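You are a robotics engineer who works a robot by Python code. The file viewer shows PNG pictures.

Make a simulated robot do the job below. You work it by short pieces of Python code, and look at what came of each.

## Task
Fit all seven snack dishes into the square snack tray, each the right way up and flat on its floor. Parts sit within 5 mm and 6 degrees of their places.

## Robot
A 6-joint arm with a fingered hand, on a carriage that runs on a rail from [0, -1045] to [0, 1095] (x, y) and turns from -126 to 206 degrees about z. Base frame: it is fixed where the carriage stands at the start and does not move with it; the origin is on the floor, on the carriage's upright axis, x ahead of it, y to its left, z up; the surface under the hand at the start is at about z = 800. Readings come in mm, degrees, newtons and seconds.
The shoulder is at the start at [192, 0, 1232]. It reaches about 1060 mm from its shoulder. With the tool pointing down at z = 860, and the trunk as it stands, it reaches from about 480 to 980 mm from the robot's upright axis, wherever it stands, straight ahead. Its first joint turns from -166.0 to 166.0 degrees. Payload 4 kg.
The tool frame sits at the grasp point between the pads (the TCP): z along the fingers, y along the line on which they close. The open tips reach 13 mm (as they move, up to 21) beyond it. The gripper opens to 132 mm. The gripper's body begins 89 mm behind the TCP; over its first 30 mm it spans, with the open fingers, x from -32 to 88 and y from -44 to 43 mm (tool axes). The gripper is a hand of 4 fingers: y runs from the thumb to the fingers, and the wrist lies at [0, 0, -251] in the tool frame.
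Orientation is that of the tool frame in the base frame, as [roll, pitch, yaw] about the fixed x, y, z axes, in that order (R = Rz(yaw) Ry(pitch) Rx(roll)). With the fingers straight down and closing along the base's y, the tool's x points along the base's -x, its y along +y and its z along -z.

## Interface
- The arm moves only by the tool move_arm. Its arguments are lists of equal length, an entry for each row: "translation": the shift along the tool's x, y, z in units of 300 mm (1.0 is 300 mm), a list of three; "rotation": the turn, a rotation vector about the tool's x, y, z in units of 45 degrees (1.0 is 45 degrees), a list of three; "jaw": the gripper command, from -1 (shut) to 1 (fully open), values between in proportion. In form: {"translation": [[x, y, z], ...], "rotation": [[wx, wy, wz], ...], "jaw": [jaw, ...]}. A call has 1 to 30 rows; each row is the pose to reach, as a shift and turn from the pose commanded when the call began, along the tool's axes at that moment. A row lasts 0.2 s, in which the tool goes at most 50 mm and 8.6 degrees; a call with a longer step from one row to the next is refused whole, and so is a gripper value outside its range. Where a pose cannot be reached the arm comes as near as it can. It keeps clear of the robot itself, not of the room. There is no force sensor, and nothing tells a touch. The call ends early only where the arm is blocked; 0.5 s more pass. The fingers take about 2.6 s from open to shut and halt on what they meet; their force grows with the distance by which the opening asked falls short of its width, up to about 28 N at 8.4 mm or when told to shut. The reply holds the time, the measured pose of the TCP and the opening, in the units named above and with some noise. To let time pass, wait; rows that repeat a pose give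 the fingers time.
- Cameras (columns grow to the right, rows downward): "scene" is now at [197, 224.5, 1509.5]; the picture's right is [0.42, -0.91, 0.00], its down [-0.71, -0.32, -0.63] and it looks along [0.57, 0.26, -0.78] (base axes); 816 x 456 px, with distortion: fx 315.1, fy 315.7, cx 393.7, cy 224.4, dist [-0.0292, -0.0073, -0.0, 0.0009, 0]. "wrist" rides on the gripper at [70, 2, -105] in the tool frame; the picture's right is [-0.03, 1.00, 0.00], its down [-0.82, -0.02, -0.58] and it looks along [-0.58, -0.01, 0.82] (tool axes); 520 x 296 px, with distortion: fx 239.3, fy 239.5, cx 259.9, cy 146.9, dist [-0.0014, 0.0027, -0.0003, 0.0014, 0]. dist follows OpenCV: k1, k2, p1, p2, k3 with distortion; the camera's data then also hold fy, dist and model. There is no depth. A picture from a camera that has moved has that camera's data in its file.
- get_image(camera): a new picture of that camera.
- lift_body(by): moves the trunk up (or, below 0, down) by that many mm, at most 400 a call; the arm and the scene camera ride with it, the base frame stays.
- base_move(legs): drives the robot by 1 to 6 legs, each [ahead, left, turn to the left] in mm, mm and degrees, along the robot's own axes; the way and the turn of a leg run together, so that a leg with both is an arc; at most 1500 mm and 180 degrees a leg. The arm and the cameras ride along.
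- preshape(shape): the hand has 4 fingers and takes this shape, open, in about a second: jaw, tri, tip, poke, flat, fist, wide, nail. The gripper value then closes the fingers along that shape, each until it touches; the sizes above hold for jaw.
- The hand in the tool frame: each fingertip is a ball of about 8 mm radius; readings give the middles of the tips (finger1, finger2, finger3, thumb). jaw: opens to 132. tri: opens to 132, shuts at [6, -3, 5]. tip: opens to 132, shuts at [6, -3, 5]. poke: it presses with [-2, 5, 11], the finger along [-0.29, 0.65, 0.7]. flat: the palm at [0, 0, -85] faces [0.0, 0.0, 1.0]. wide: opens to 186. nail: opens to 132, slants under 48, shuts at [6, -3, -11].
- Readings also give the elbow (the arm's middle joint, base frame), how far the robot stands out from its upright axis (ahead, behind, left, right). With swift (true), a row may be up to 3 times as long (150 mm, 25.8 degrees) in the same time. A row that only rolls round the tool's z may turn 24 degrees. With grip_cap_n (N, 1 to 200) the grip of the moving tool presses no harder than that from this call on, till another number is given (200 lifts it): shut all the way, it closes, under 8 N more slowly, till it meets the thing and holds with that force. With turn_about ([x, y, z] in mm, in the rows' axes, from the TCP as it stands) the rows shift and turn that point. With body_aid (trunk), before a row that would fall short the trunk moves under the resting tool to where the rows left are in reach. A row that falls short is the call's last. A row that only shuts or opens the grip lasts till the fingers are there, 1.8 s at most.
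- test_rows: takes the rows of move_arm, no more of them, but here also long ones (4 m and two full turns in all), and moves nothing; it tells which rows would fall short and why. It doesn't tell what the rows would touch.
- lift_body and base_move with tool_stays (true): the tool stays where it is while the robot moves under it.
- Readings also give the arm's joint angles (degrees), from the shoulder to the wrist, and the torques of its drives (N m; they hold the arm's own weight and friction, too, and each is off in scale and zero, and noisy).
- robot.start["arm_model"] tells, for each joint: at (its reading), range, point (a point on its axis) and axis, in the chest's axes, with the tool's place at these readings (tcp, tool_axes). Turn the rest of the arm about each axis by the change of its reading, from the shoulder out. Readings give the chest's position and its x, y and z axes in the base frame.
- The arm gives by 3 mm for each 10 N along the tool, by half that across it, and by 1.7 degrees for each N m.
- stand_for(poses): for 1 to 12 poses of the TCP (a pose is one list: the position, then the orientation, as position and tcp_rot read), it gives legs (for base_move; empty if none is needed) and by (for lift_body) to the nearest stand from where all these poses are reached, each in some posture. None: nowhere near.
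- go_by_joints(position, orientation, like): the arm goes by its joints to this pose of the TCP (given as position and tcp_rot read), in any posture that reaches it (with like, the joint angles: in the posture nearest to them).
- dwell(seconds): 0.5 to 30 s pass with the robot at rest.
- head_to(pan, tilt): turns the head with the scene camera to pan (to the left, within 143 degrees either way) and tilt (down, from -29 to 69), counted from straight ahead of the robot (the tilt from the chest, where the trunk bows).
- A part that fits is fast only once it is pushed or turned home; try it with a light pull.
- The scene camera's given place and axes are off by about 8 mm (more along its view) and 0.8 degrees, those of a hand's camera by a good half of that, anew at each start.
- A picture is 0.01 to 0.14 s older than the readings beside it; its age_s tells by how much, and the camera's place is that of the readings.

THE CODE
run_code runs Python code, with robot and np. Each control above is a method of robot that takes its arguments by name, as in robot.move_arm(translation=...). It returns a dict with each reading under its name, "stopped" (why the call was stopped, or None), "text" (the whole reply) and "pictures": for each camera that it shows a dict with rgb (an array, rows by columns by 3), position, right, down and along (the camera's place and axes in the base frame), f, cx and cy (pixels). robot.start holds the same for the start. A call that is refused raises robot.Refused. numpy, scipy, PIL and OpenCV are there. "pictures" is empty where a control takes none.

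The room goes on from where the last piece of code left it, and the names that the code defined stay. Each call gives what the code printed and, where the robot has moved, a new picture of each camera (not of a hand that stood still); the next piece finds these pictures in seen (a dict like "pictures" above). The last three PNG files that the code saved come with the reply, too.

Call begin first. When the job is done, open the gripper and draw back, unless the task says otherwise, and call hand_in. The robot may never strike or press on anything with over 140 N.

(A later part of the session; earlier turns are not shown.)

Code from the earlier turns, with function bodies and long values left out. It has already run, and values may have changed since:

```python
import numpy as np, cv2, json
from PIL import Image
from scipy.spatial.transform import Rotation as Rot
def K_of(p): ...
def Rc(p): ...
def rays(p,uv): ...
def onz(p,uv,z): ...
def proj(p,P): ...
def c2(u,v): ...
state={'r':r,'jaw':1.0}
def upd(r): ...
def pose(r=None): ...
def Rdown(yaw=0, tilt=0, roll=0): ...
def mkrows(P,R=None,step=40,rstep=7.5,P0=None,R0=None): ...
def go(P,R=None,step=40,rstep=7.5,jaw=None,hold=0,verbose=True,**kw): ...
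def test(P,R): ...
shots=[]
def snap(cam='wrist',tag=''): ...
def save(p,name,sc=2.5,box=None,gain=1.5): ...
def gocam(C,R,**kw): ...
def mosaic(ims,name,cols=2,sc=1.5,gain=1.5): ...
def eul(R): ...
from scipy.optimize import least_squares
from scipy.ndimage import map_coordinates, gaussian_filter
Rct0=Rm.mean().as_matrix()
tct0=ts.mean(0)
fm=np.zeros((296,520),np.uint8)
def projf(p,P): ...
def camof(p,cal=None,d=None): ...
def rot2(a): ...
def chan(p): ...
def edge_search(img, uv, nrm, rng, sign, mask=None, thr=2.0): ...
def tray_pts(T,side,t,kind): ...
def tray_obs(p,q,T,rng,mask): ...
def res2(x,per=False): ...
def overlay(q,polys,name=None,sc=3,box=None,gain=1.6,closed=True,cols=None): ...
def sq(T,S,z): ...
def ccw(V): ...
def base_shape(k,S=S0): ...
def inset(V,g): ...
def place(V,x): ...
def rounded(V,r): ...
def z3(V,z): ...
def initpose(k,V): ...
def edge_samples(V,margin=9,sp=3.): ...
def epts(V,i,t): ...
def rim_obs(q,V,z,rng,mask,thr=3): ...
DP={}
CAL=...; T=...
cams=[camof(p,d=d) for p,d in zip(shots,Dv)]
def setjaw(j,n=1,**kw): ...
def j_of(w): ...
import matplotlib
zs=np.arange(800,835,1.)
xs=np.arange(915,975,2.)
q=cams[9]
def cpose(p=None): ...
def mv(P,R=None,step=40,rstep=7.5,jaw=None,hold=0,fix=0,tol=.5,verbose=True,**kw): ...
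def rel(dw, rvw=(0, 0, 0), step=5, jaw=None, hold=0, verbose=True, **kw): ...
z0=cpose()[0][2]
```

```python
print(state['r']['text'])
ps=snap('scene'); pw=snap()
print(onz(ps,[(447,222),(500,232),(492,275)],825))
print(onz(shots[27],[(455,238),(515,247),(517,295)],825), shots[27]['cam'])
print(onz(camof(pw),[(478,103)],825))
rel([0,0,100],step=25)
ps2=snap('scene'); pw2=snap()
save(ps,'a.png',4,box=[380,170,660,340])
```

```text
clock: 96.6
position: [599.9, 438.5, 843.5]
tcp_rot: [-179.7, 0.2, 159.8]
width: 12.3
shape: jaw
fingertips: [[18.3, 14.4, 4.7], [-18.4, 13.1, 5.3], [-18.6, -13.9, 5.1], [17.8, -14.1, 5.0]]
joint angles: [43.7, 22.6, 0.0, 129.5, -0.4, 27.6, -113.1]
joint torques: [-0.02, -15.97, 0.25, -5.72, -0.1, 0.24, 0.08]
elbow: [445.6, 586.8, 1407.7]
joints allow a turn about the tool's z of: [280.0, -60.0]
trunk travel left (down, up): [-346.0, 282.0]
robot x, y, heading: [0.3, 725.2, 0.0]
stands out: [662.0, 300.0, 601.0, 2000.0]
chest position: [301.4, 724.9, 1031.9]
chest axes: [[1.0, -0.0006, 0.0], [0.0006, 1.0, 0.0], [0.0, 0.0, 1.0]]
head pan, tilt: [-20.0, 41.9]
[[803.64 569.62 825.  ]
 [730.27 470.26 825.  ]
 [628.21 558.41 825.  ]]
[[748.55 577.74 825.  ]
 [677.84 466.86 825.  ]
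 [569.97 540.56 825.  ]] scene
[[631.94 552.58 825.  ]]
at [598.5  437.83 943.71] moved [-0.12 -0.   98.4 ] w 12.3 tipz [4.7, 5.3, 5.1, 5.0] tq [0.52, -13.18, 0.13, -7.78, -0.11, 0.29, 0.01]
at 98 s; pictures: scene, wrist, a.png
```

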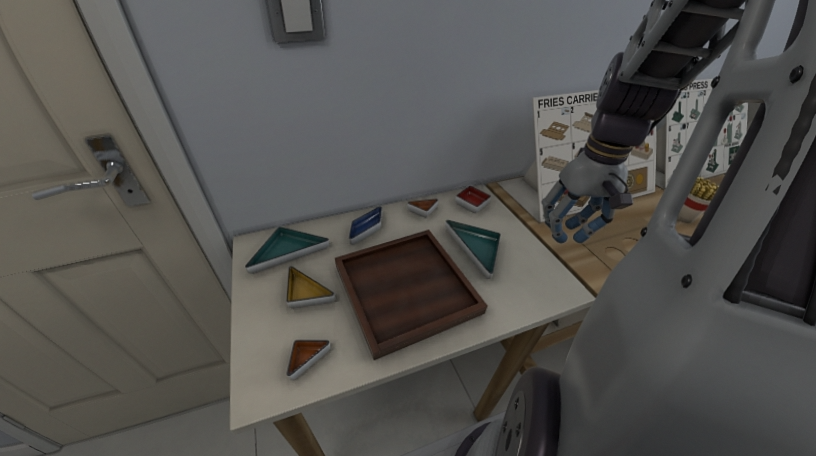

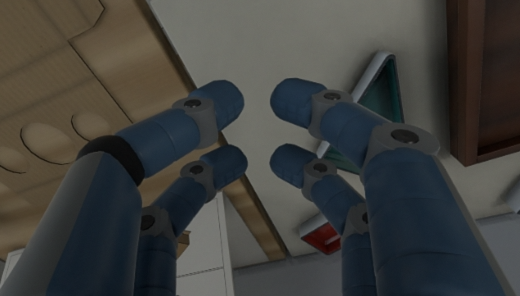

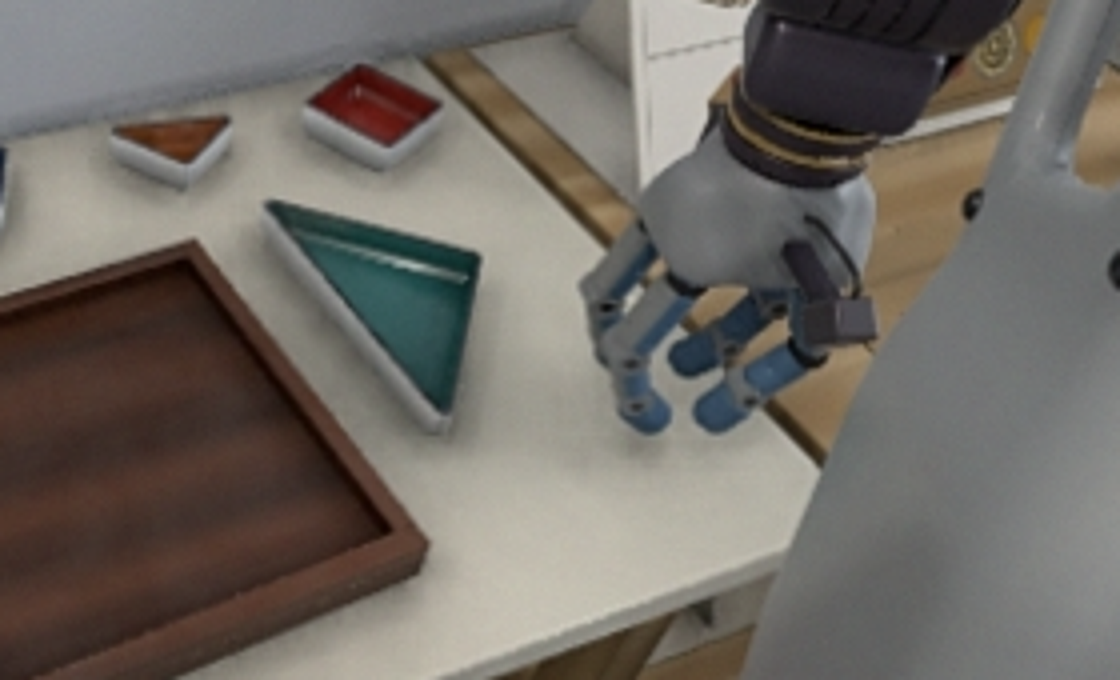

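```python
rel([0,0,-100],step=20,verbose=False)
rel([0,0,-24],step=6,hold=1,verbose=False)
log=[]
for i in range(0,13):
    P1=rel([0,0,-1],hold=1,verbose=False); r=state['r']
    log.append((P1[2],r['position'][2])); print(i+1,P1[2].round(1),r['position'][2],r['joint torques'][1],r['joint torques'][3],r['width'],r['fingertips'],r['joint angles'][1],r['joint angles'][3])
    if i==5: pt=snap()
    if r['joint torques'][1]>-15.3 and i>1: break
pt2=snap()
rel([0,0,60],step=15)
mosaic([pt['rgb'],pt2['rgb']],'a.png',1,2.5)
```

```text
1 818.8 818.8 -17.5 -4.94 12.3 [[18.3, 14.4, 4.7], [-18.4, 13.1, 5.3], [-18.6, -13.9, 5.1], [17.8, -14.1, 5.0]] 25.9 130.0
2 816.5 818.8 -17.5 -5.15 12.3 [[18.3, 14.4, 4.7], [-18.4, 13.1, 5.3], [-18.6, -13.9, 5.1], [17.8, -14.1, 5.0]] 26.0 130.0
3 816.3 817.2 -16.67 -5.19 12.3 [[18.3, 14.4, 4.7], [-18.4, 13.1, 5.3], [-18.6, -13.9, 5.1], [17.8, -14.1, 5.0]] 26.1 130.0
4 814.7 815.9 -17.73 -5.03 12.3 [[18.3, 14.4, 4.7], [-18.4, 13.1, 5.3], [-18.6, -13.9, 5.1], [17.8, -14.1, 5.0]] 26.3 130.0
5 814.6 814.5 -16.88 -4.94 12.3 [[18.3, 14.4, 4.7], [-18.4, 13.1, 5.3], [-18.6, -13.9, 5.1], [17.8, -14.1, 5.0]] 26.4 130.0
6 814.5 814.4 -16.26 -5.04 12.3 [[18.3, 14.4, 4.7], [-18.4, 13.1, 5.3], [-18.6, -13.9, 5.1], [17.8, -14.1, 5.0]] 26.5 130.0
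7 814.5 814.4 -14.64 -4.78 12.9 [[18.3, 13.6, 5.4], [-18.4, 13.1, 5.3], [-18.6, -13.9, 5.1], [17.8, -14.1, 5.0]] 26.5 129.9
at [598.33 440.21 873.84] moved [-0.17  0.77 59.3 ] w 12.5 tipz [5.1, 5.3, 5.1, 5.0] tq [-0.02, -15.14, 0.12, -6.58, -0.03, 0.25, 0.02]
at 106 s; pictures: scene, wrist, a.png
```

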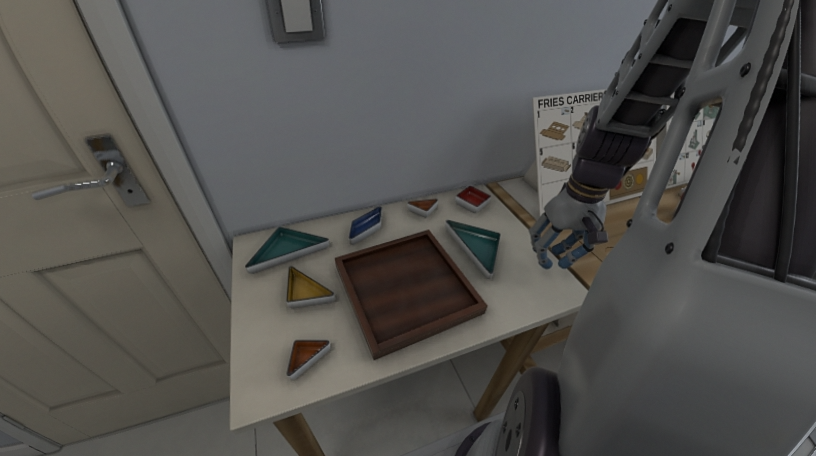

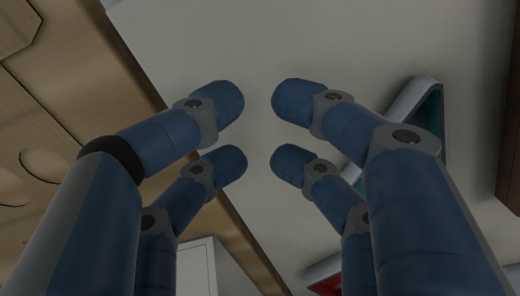

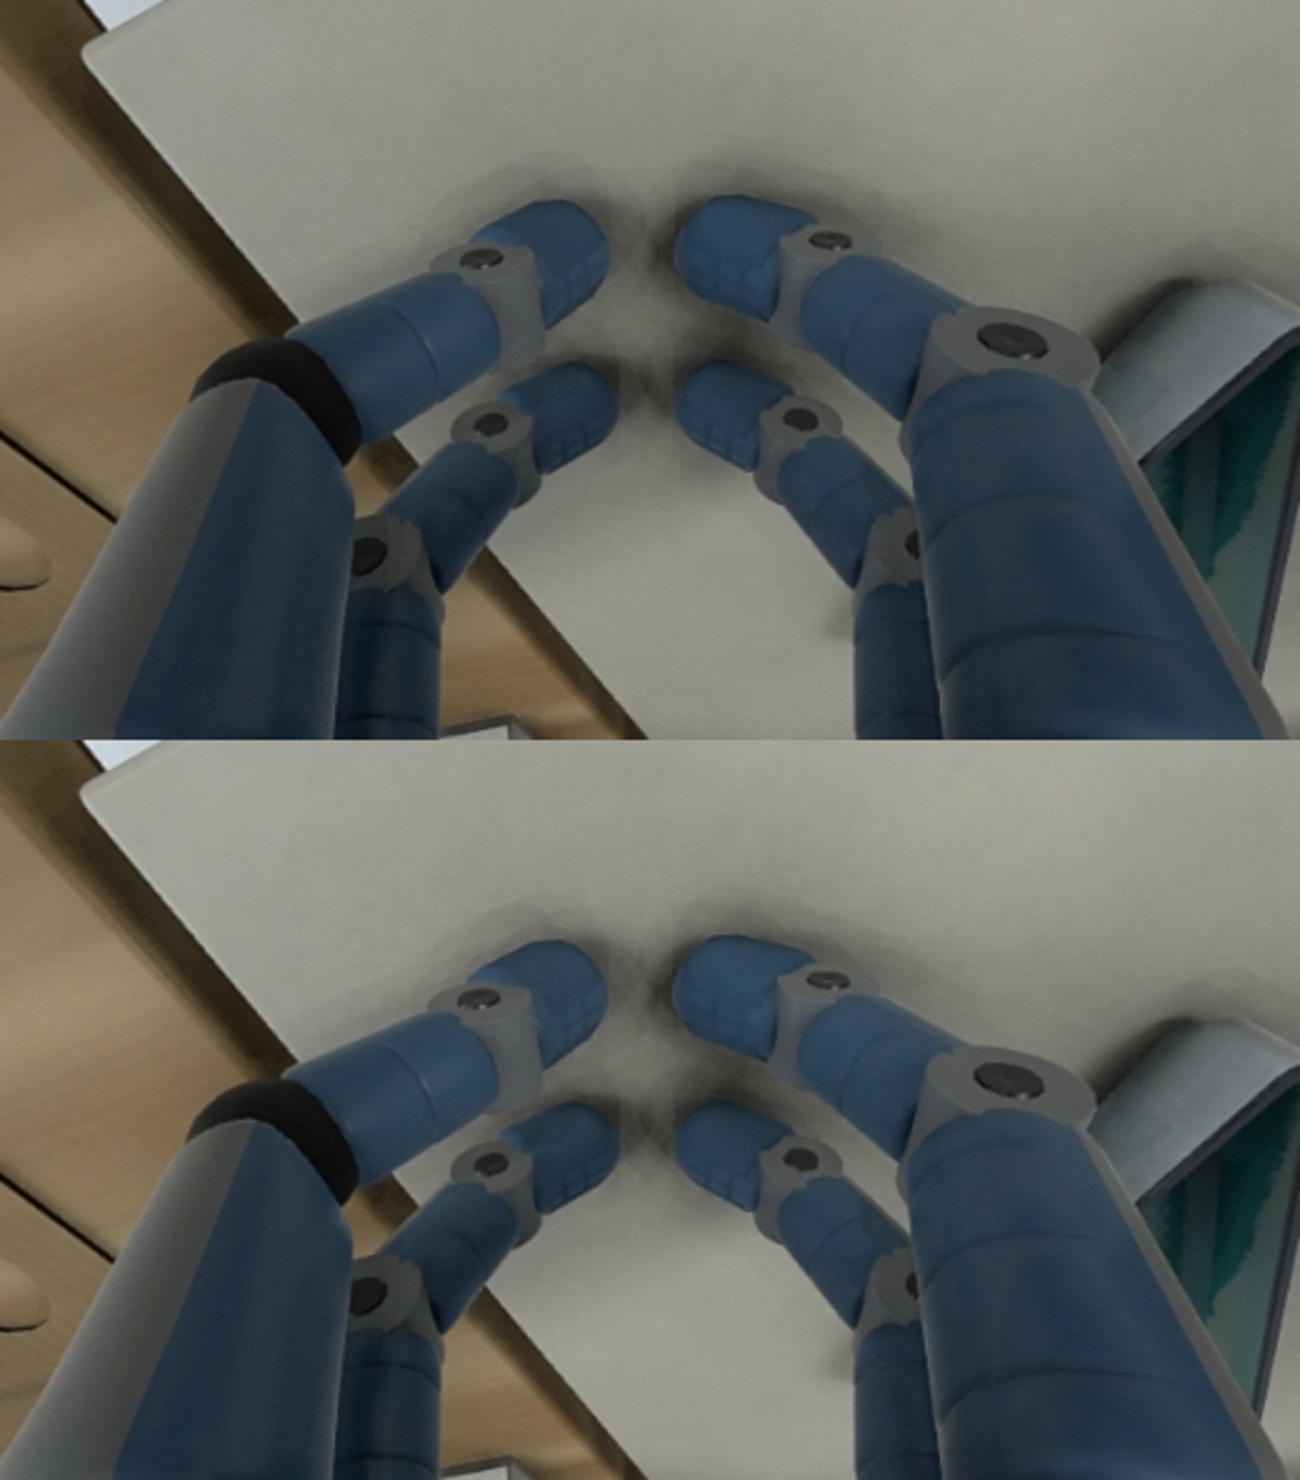

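```python
def toolcam(p,cal=None):
    cal=CAL if cal is None else cal
    q=dict(p); q['position']=tct0+cal[:3]; Rk=Rct0@Rot.from_rotvec(np.radians(cal[3:6])).as_matrix(); q['right'],q['down'],q['along']=Rk.T; return q
def ballcirc(q,c,r=8):
    d=np.array(c,float)-q['position']; d/=np.linalg.norm(d); a=np.cross(d,[0,1,0]); a/=np.linalg.norm(a); b=np.cross(d,a)
    t=np.linspace(0,2*np.pi,30); return c+r*(np.outer(np.cos(t),a)+np.outer(np.sin(t),b))
p=shots[26]; q=toolcam(p)
i1=overlay(q,[ballcirc(q,[x,y,5]) for x in (18,-18) for y in (23,-23)],sc=5,box=[140,50,400,210])
p=pt; q=toolcam(p)
i2=overlay(q,[ballcirc(q,[x,y,5]) for x in (18,-18) for y in (14,-14)]+[np.array([[60,0,5],[-60,0,5.]])],sc=5,box=[140,50,400,210])
Image.fromarray(np.vstack([i1,i2])).save('a.png')
p=shots[24]; q=toolcam(p)
overlay(q,[ballcirc(q,[x,y,5]) for x in (18,-18) for y in (74,-74)],'b.png',sc=3.5,box=[20,50,500,210]);
```

```text
at 106 s; pictures: a.png, b.png
```

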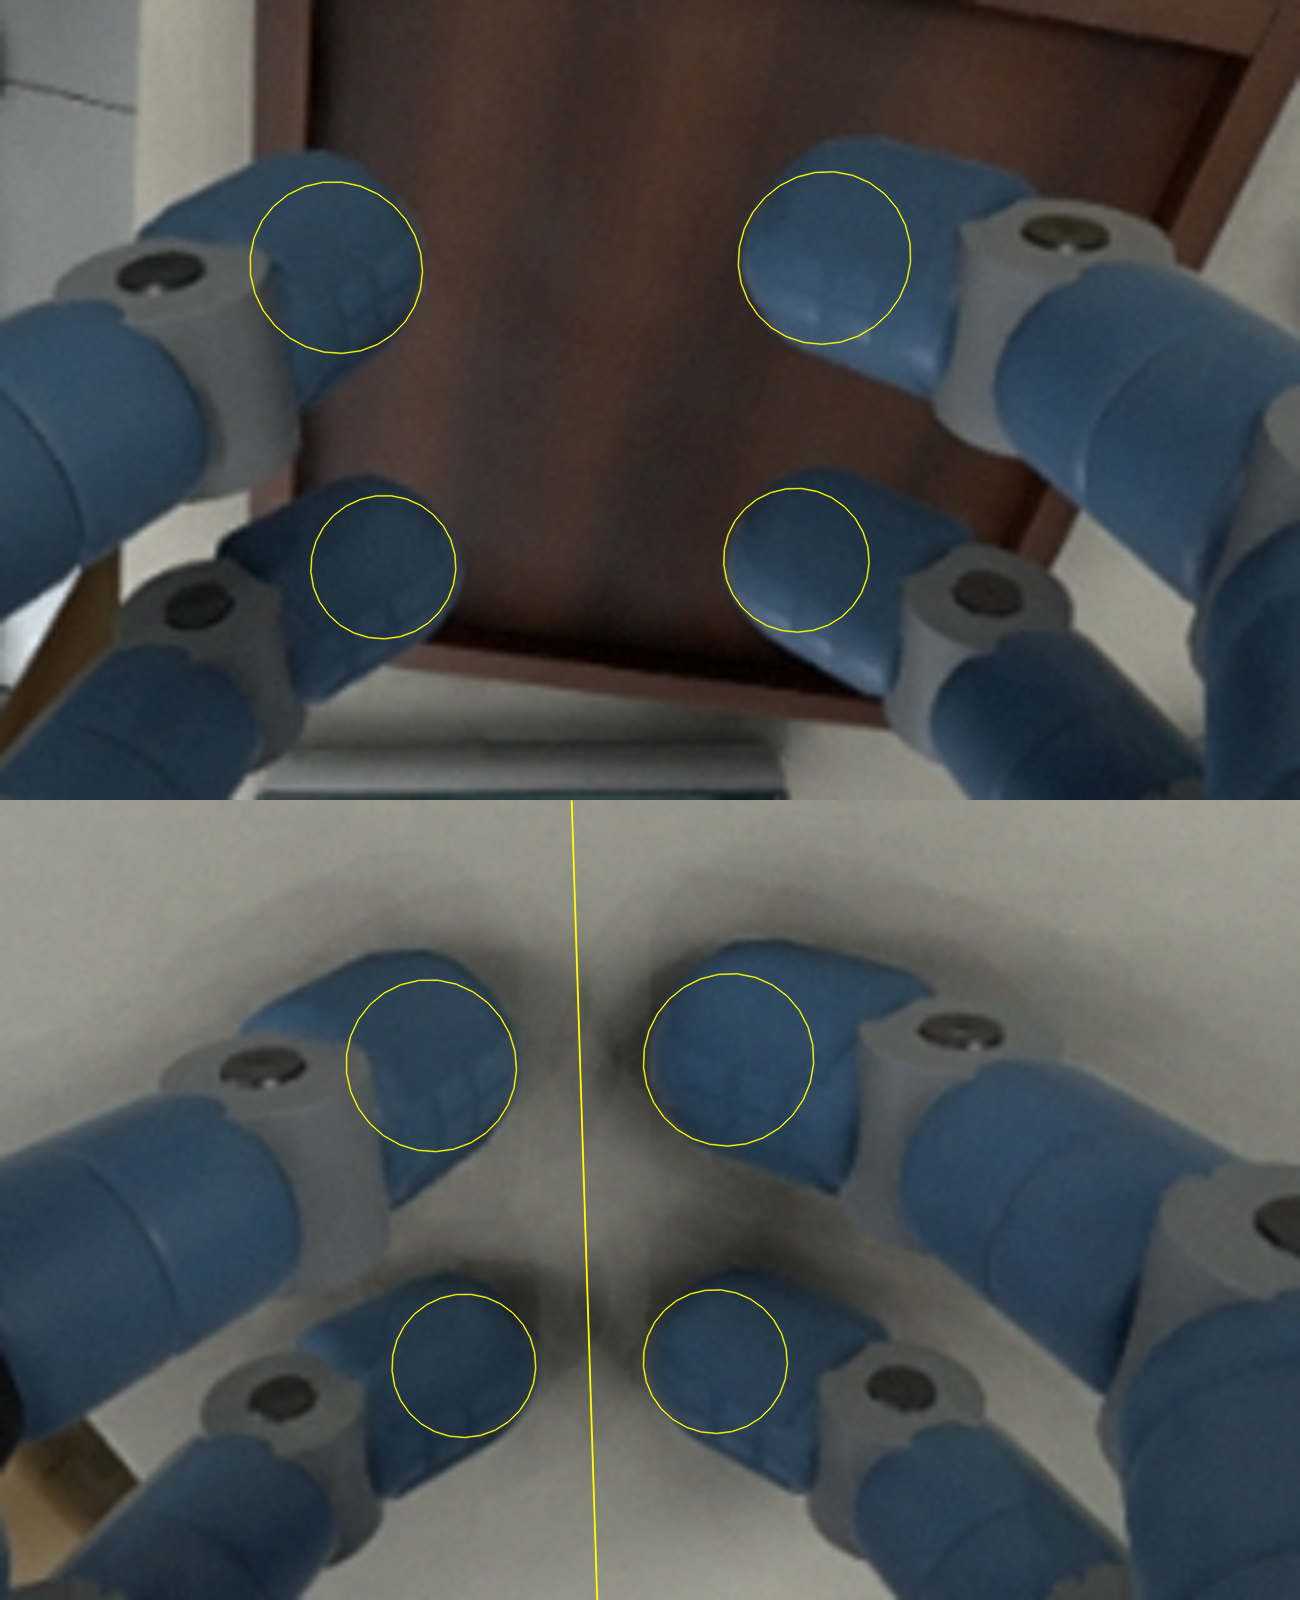

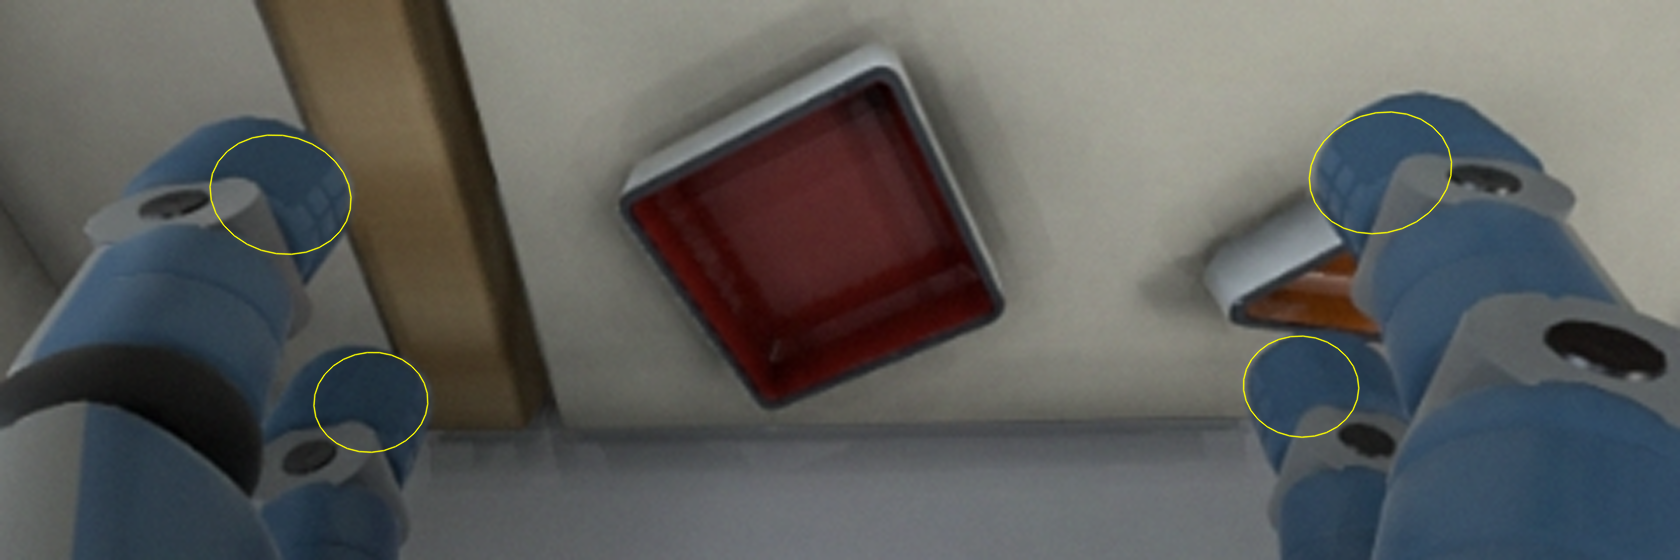

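```python
SF=200.4; GI=1.33; ZR=824.9
def shape(k): return inset(base_shape(k,SF),GI)
LP=np.array([(-20,310),(36,220),(76,155),(90,136),(116,131),(172,103),(190,93),(208,80),(226,77),(240,87),(245,104),(238,118),(219,133),(218,145),(232,142),(246,152),(248,167),(238,181),(216,191),(200,205),(178,238),(178,310)],float)
RP=np.array([(535,310),(447,165),(441,140),(421,123),(385,121),(350,97),(325,84),(295,75),(277,82),(269,100),(277,118),(307,129),(308,145),(290,141),(274,150),(269,165),(280,180),(302,190),(312,203),(342,237),(340,310)],float)
def fmask(w):
    if w>110: return fm
    m=np.zeros((296,520),np.uint8)
    for Pg,sg in ((LP,-1),(RP,1)):
        for kk in (0.75,1.05):
            Q=Pg.copy(); Q[:,0]+=sg*(w-12)*kk; cv2.fillPoly(m,[Q.round().astype(np.int32)],1)
    return cv2.dilate(m,np.ones((7,7),np.uint8))
F={}
def freset():
    a,Ra=cpose(); b,Rb=pose(); F['P']=(a+b)/2; F['R']=Rot.from_matrix([Ra,Rb]).mean().as_matrix(); F['v']=.32; F['vr']=.01
def fupd(d,rv):
    F['P']=F['P']+F['R']@d; F['R']=F['R']@Rot.from_rotvec(rv,degrees=True).as_matrix()
    F['v']+=.01+(.004*np.linalg.norm(d))**2+(.01*np.linalg.norm(rv))**2; F['vr']+=.0004+(.001*np.linalg.norm(d))**2+(.004*np.linalg.norm(rv))**2
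    a,Ra=cpose(); b,Rb=pose(); m=(a+b)/2; Rm=Rot.from_matrix([Ra,Rb]).mean()
    inn=m-F['P']; F['inn']=inn
    if np.linalg.norm(inn)>2.6: F['v']+=1
    k=F['v']/(F['v']+.35); F['P']=F['P']+k*inn; F['v']*=1-k
    e=(Rm*Rot.from_matrix(F['R']).inv()).as_rotvec(); k=F['vr']/(F['vr']+.012)
    F['R']=Rot.from_rotvec(k*e).as_matrix()@F['R']; F['vr']*=1-k
def step_tool(d,rv,step=40,rstep=7.5,hold=0,**kw):
    n=int(max(1,np.ceil(np.linalg.norm(d)/step),np.ceil(np.linalg.norm(rv)/rstep)))
    m=min(n,30-hold); fr=[(i+1)/n for i in range(m)]; fr+=[fr[-1]]*hold
    r=upd(robot.move_arm(translation=[list(d*f/300) for f in fr],rotation=[list(rv*f/45) for f in fr],jaw=[state['jaw']]*len(fr),**kw))
    if r['stopped'] or 'out of reach' in r['text'] or 'blocked' in r['text']:
        print('STOPPED',r['stopped'],r['text']); freset(); raise RuntimeError('move fell short')
    fupd(d*fr[-1],rv*fr[-1])
    if m<n:
        f=fr[-1]; Rm=Rot.from_rotvec(rv*f,degrees=True).as_matrix()
        step_tool(Rm.T@(d*(1-f)),rv*(1-f),step,rstep,hold,**kw)
def mv(P,R=None,step=40,rstep=7.5,jaw=None,hold=1,verbose=True,**kw):
    if jaw is not None: state['jaw']=jaw
    P=np.array(P,float); R=F['R'] if R is None else R
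    step_tool(F['R'].T@(P-F['P']),Rot.from_matrix(F['R'].T@R).as_rotvec(degrees=True),step,rstep,hold,**kw)
    if verbose: print('at',F['P'],'err',F['P']-P,'rot %.2f'%np.degrees(Rot.from_matrix(R.T@F['R']).magnitude()),'w',state['r']['width'],'tq',state['r']['joint torques'][1],'t',state['r']['clock'])
def rel(dw,rvw=(0,0,0),step=5,rstep=3,jaw=None,hold=1,verbose=True,**kw):
    if jaw is not None: state['jaw']=jaw
    step_tool(F['R'].T@np.array(dw,float),F['R'].T@np.array(rvw,float),step,rstep,hold,**kw)
    if verbose: print('at',F['P'],'inn',F['inn'],'w',state['r']['width'],'tq',state['r']['joint torques'][1],state['r']['joint torques'][3])
RCT=Rct0@Rot.from_rotvec(np.radians(CAL[3:6])).as_matrix(); TCT=tct0+CAL[:3]
def camat(p,P,R):
    q=dict(p); q['position']=P+R@TCT; q['right'],q['down'],q['along']=(R@RCT).T; return q
def look(n=2):
    p=snap(); 
    p['P'],p['R']=F['P'].copy(),F['R'].copy(); p['mask']=fmask(state['r']['width']); chan(p); return p
def wcam(p): return camat(p,p['P'],p['R'])
def fit_dish(k,ps,x0,z,rngs=(6,4,2.5,2),freez=False,thr=4):
    x=np.r_[x0[:3],z]; B=shape(k)
    for rng in rngs:
        V=place(B,x); OB=[(wcam(p),rim_obs(wcam(p),V,x[3],rng,p['mask'],thr=thr)) for p in ps]; OB=[o for o in OB if o[1] is not None]
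        xp=x.copy()
        def rs(y):
            V=place(B,y)
            return np.concatenate([((projf(q,z3(epts(V,i,t),y[3]))-o)*nr).sum(1) for q,(i,t,o,nr) in OB]+[(y[:3]-xp[:3])/10,[(y[3]-z)/(5 if freez else .01)]])
        f=least_squares(rs,x,loss='soft_l1',f_scale=.4); x=f.x
    print(k,x,'n',[np.bincount(o[1][0],minlength=len(B)) for o in OB],'med %.2f'%np.median(np.abs(f.fun)),'chg',x[:3]-x0[:3])
    return x
freset()
R=Rdown(-20,25); mv(np.array([715,520,1040])-R@TCT,R,jaw=1,hold=8)
p=look(); x=fit_dish('GA',[p],initpose('GA',ccw(np.array([[800,566],[730,466],[627,551.]])))[1],ZR,rngs=(10,8,6,4,2.5,2)); DP['GA']=x[:3]
overlay(wcam(p),[z3(rounded(place(shape(k),DP[k]),4.5),ZR) for k in ('GA','RS','OA')]+[sq(T,T[3],T[5])],'a.png');
```

```text
at [727.32 511.15 922.34] err [-2.23 -0.64  0.55] rot 0.25 w 131.7 tq -22.95 t 108.5
GA [ 720.53  526.75 -176.35  824.9 ] n [array([56, 37, 39])] med 0.31 chg [ 1.53 -0.92 -2.67]
at 109 s; pictures: scene, wrist, a.png
```

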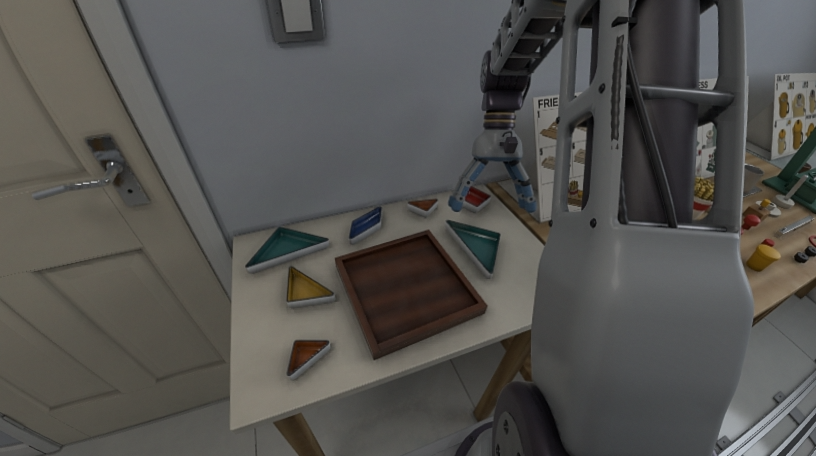

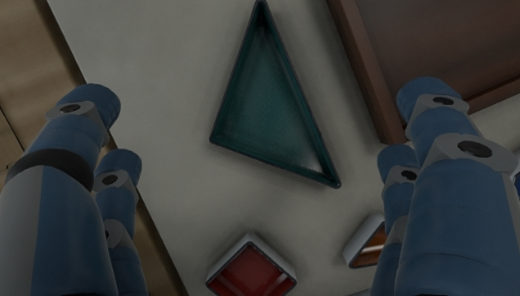

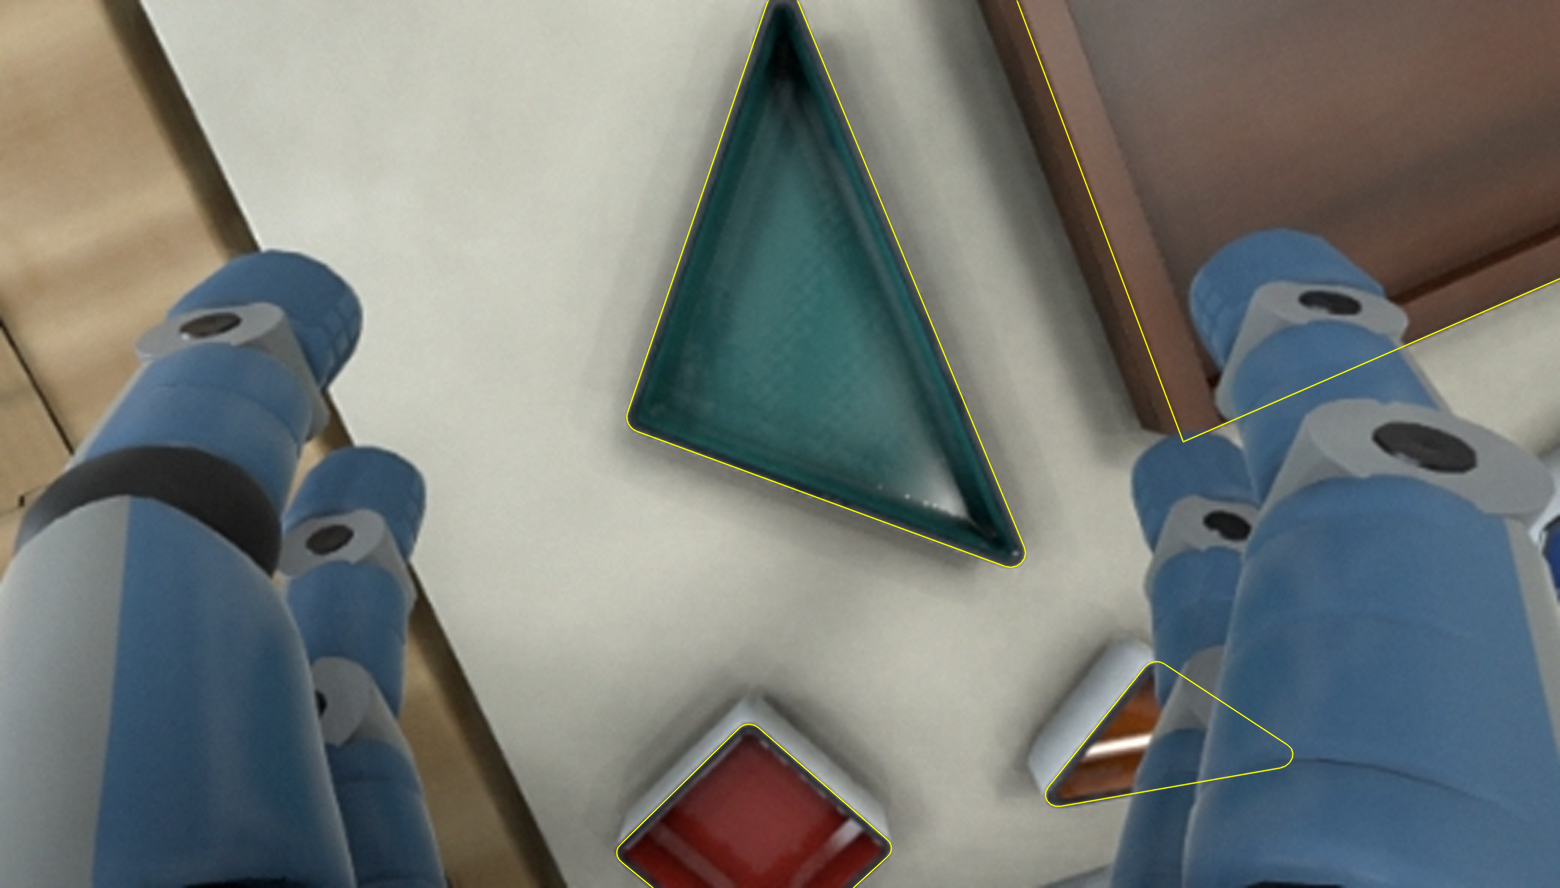

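```python
LAY={'YM':([(2,0),(4,0),(4,2)],-135),'OA':([(4,4),(3,3),(4,2)],90),'RS':([(2,2),(3,1),(4,2),(3,3)],45),'GA':([(0,4),(4,4),(2,2)],180),'GB':([(0,0),(0,4),(2,2)],-90),'OB':([(1,1),(3,1),(2,2)],0),'BP':([(0,0),(2,0),(3,1),(1,1)],0)}
def target(k,T_=None):
    T_=T if T_ is None else T_
    V,a=LAY[k]; c=(np.mean(V,0)-2)*SF/4; A=T_[2]+180
    return np.r_[T_[:2]+rot2(A)@c,(a+A+180)%360-180]
def wrap(a): return (a+180)%360-180
def yaw_now():
    x=F['R'][:,1]; y=np.degrees(np.arctan2(x[1],x[0]))-90
    j=state['r']['joint angles']; y0=-90-j[6]-j[0]-j[4]
    return y0+wrap(y-y0)
def tilt_now(): return np.degrees(np.arcsin(F['R'][2,0]))
def travel(P,yaw,tilt=0,step=40,rstep=7.5,**kw):
    y0=yaw_now(); t0=tilt_now(); P0=F['P'].copy(); n=int(max(1,np.ceil(abs(yaw-y0)/(100 if max(abs(tilt),abs(t0))<2 else 45))))
    for i in range(1,n+1):
        f=i/n; mv(P0+(np.array(P,float)-P0)*f,Rdown(y0+(yaw-y0)*f,t0+(tilt-t0)*f),step=step,rstep=rstep,verbose=(i==n),**kw)
    print('joints',state['r']['joint angles'])
def grip_pt(k,x,edge,s):
    # point on the wall's middle line, s mm from the edge's midpoint; azimuth of the edge
    V=place(shape(k),x); a,b=V[edge],V[(edge+1)%len(V)]; e=(b-a)/np.linalg.norm(b-a); n=np.array([e[1],-e[0]])
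    return (a+b)/2+e*s-n*1.5, np.degrees(np.arctan2(e[1],e[0]))
im=np.full((620,620,3),255,np.uint8)
def px(V): return (np.c_[-(V[:,1]-T[1]),-(V[:,0]-T[0])]*2.5+310).round().astype(np.int32)
cv2.polylines(im,[px(sq(T,T[4],0))],True,(0,0,0),1,cv2.LINE_AA)
for k in LAY:
    x=target(k); print(k,x); cv2.polylines(im,[px(rounded(place(shape(k),x),4.5))],True,(200,0,0),1,cv2.LINE_AA); cv2.putText(im,k,tuple(int(a) for a in px(x[None,:2])[0]),0,.6,(0,0,0))
Image.fromarray(im).save('b.png')
g,az=grip_pt('YM',DP['YM'],0,0); print(g,az)
travel([*g,920],az,0,jaw=j_of(16))
mv([*g,862],Rdown(az),step=20,hold=3)
p=look(); x=fit_dish('YM',[p],DP['YM'],ZR); fit_dish('YM',[p],x,ZR,freez=True)
def show(p,ks,name='a.png',zs=None,extra=[],sc=3,**kw):
    polys=[z3(rounded(place(shape(k),DP[k]),4.5),DZ[k]) for k in ks]+[sq(T,T[3],T[5]),sq(T,T[4],T[5])]+list(extra)
    q=wcam(p); polys=[P if ((P-q['position'])@q['along']).min()>5 else None for P in polys]
    return overlay(q,[P for P in polys if P is not None],name,sc=sc,**kw)
DZ={k:ZR for k in LAY}
DP['YM']=x[:3]; show(p,['YM']);
```

```text
YM [595.42 783.77  49.15]
OA [587.21 665.97 -85.85]
RS [ 616.91  718.35 -130.85]
GA [671.7  655.35   4.15]
GB [733.5  726.8   94.15]
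OB [ 664.46  755.28 -175.85]
BP [ 686.43  798.74 -175.85]
[734.07 896.99] 36.21948417266759
at [734.58 895.87 919.59] err [ 0.51 -1.11 -0.41] rot 0.30 w 15.6 tq -17.32 t 112.3
joints [-21.6, 19.8, 0.0, 117.1, -0.1, 43.4, -104.6]
at [734.97 897.1  862.28] err [0.89 0.11 0.28] rot 0.15 w 15.6 tq -18.95 t 113.6
YM [720.81 913.29  36.16 824.9 ] n [array([29,  3, 21])] med 0.16 chg [-0.98 -0.47 -0.06]
YM [720.81 913.3   36.18 824.5 ] n [array([29,  3, 20])] med 0.14 chg [0.   0.01 0.03]
at 114 s; pictures: scene, wrist, b.png, a.png
```

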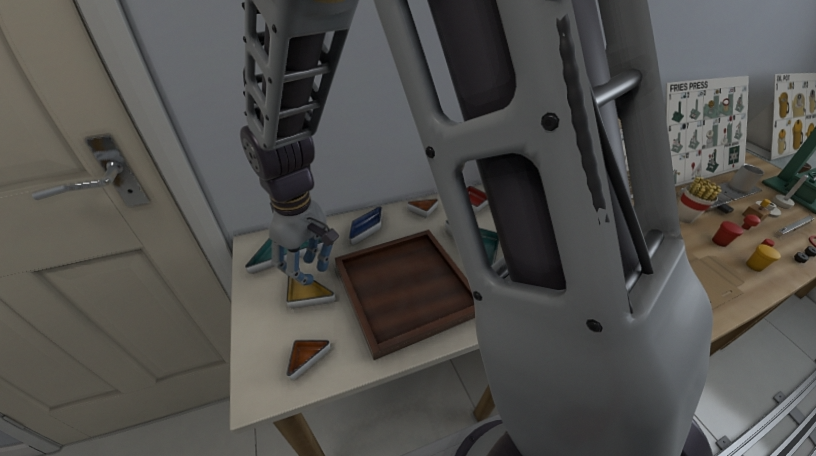

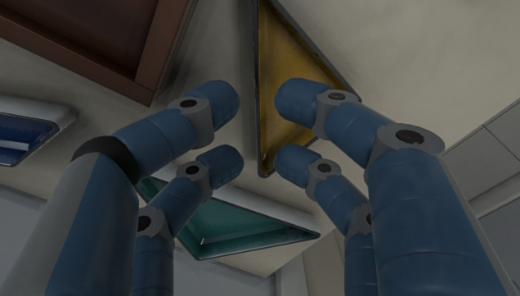

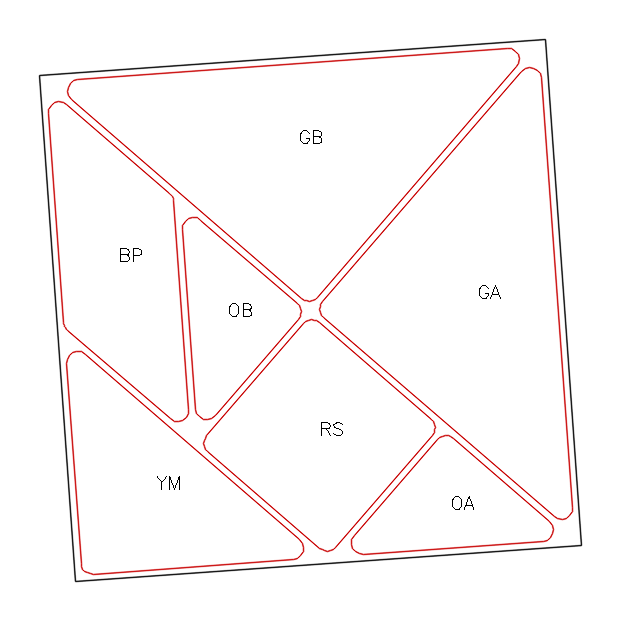

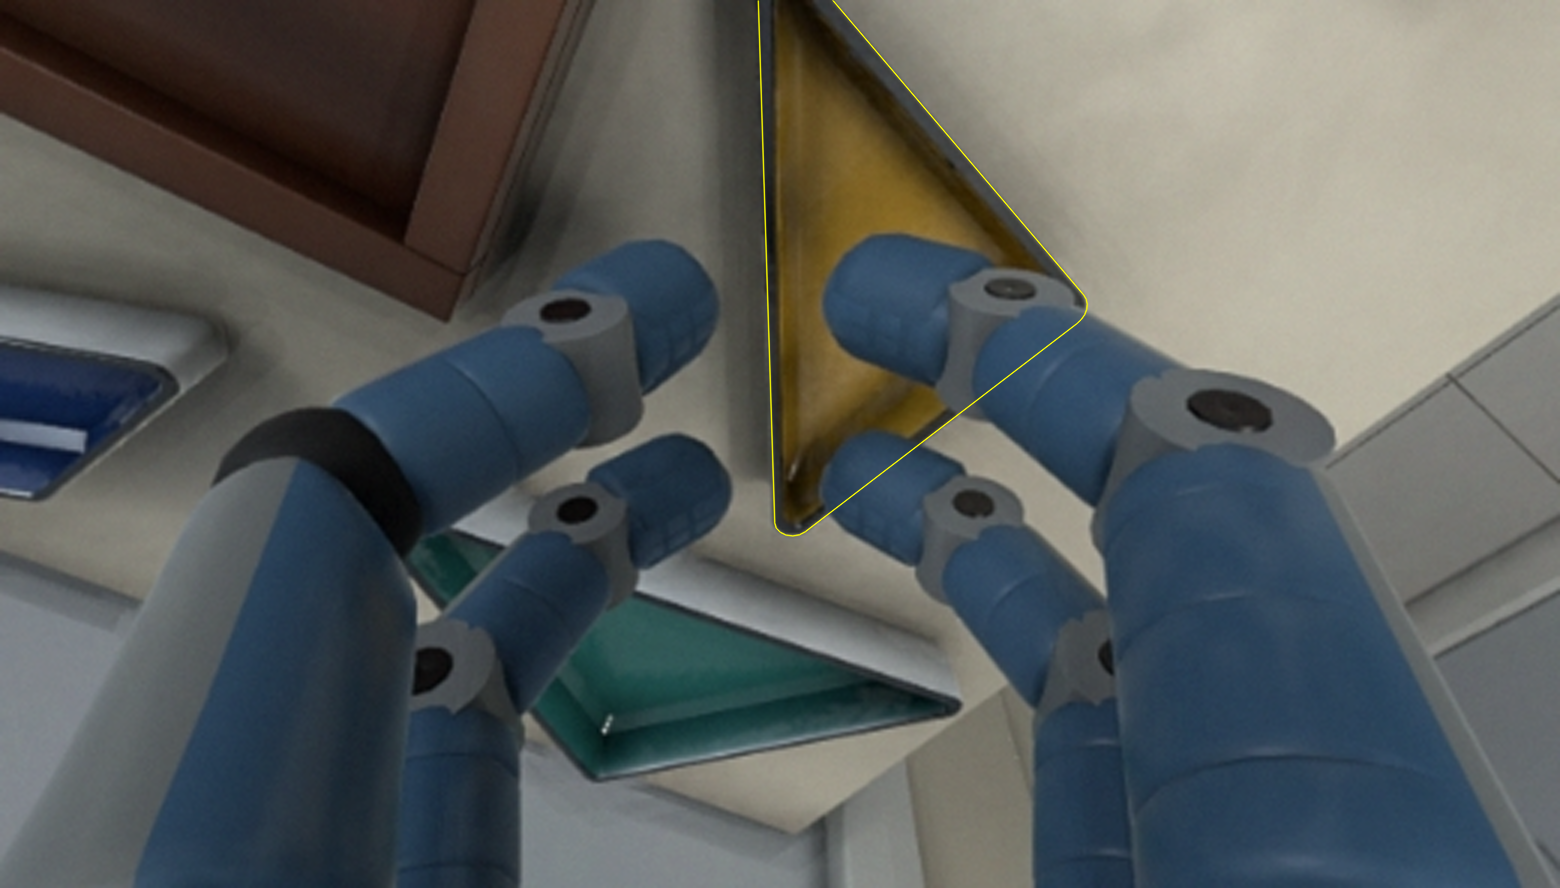

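```python
g,az=grip_pt('YM',DP['YM'],0,0)
mv([*g,835],Rdown(az),step=10); mv([*g,822],Rdown(az),step=5,hold=2)
p0=look(); x=fit_dish('YM',[p0],DP['YM'],ZR,rngs=(4,2.5,2)); DP['YM']=x[:3]
setjaw(-1,2); print(state['r']['text'])
p1=look(); x=fit_dish('YM',[p1],DP['YM'],ZR,rngs=(4,2.5,2)); DP['YM']=x[:3]
i1=show(p1,['YM'],None,sc=2.5)
rel([0,0,15],step=5,hold=2)
p2=look(); q=wcam(p2)
Vw=z3(rounded(place(shape('YM'),DP['YM']),4.5),ZR); Vt=(Vw-p1['P'])@p1['R']
i2=overlay(toolcam(p2),[Vt],sc=2.5)
Image.fromarray(np.vstack([i1,i2])).save('a.png')
ps=snap('scene'); save(ps,'b.png',6,box=[230,220,400,340])
```

```text
at [732.51 896.41 834.86] err [-0.56 -0.09 -0.14] rot 0.11 w 15.6 tq -19.81 t 114.8
at [733.29 896.73 822.07] err [0.22 0.23 0.07] rot 0.09 w 15.6 tq -19.93 t 115.8
YM [720.57 913.32  36.29 824.9 ] n [array([21, 10, 14])] med 0.20 chg [-0.24  0.03  0.13]
jaw -1 w 0.7 [[17.5, 7.9, 5.1], [-18.2, 7.7, 4.0], [-18.5, -6.1, 4.1], [18.1, -6.1, 4.0]] 
clock: 117.3
position: [734.2, 896.6, 821.8]
tcp_rot: [-180.0, 0.3, -143.8]
width: 0.7
shape: jaw
fingertips: [[17.5, 7.9, 5.1], [-18.2, 7.7, 4.0], [-18.5, -6.1, 4.1], [18.1, -6.1, 4.0]]
joint angles: [-21.7, 29.5, 0.0, 121.0, 0.1, 29.2, -104.6]
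joint torques: [0.47, -19.82, 0.22, -6.35, -0.06, 0.18, -0.02]
elbow: [530.4, 815.1, 1382.3]
joints allow a turn about the tool's z of: [270.0, -60.0]
trunk travel left (down, up): [-346.0, 282.0]
robot x, y, heading: [0.3, 725.2, 0.0]
stands out: [793.0, 300.0, 600.0, 2000.0]
chest position: [301.4, 724.9, 1031.9]
chest axes: [[1.0, -0.0006, 0.0], [0.0006, 1.0, 0.0], [0.0, 0.0, 1.0]]
head pan, tilt: [-20.0, 41.9]
YM [720.52 915.02  34.95 824.9 ] n [array([16,  8, 17])] med 0.19 chg [-0.05  1.7  -1.34]
at [733.28 896.71 837.19] inn [-0.04 -0.09  0.49] w 0.7 tq -19.66 -6.44
at 118 s; pictures: scene, wrist, a.png, b.png
```

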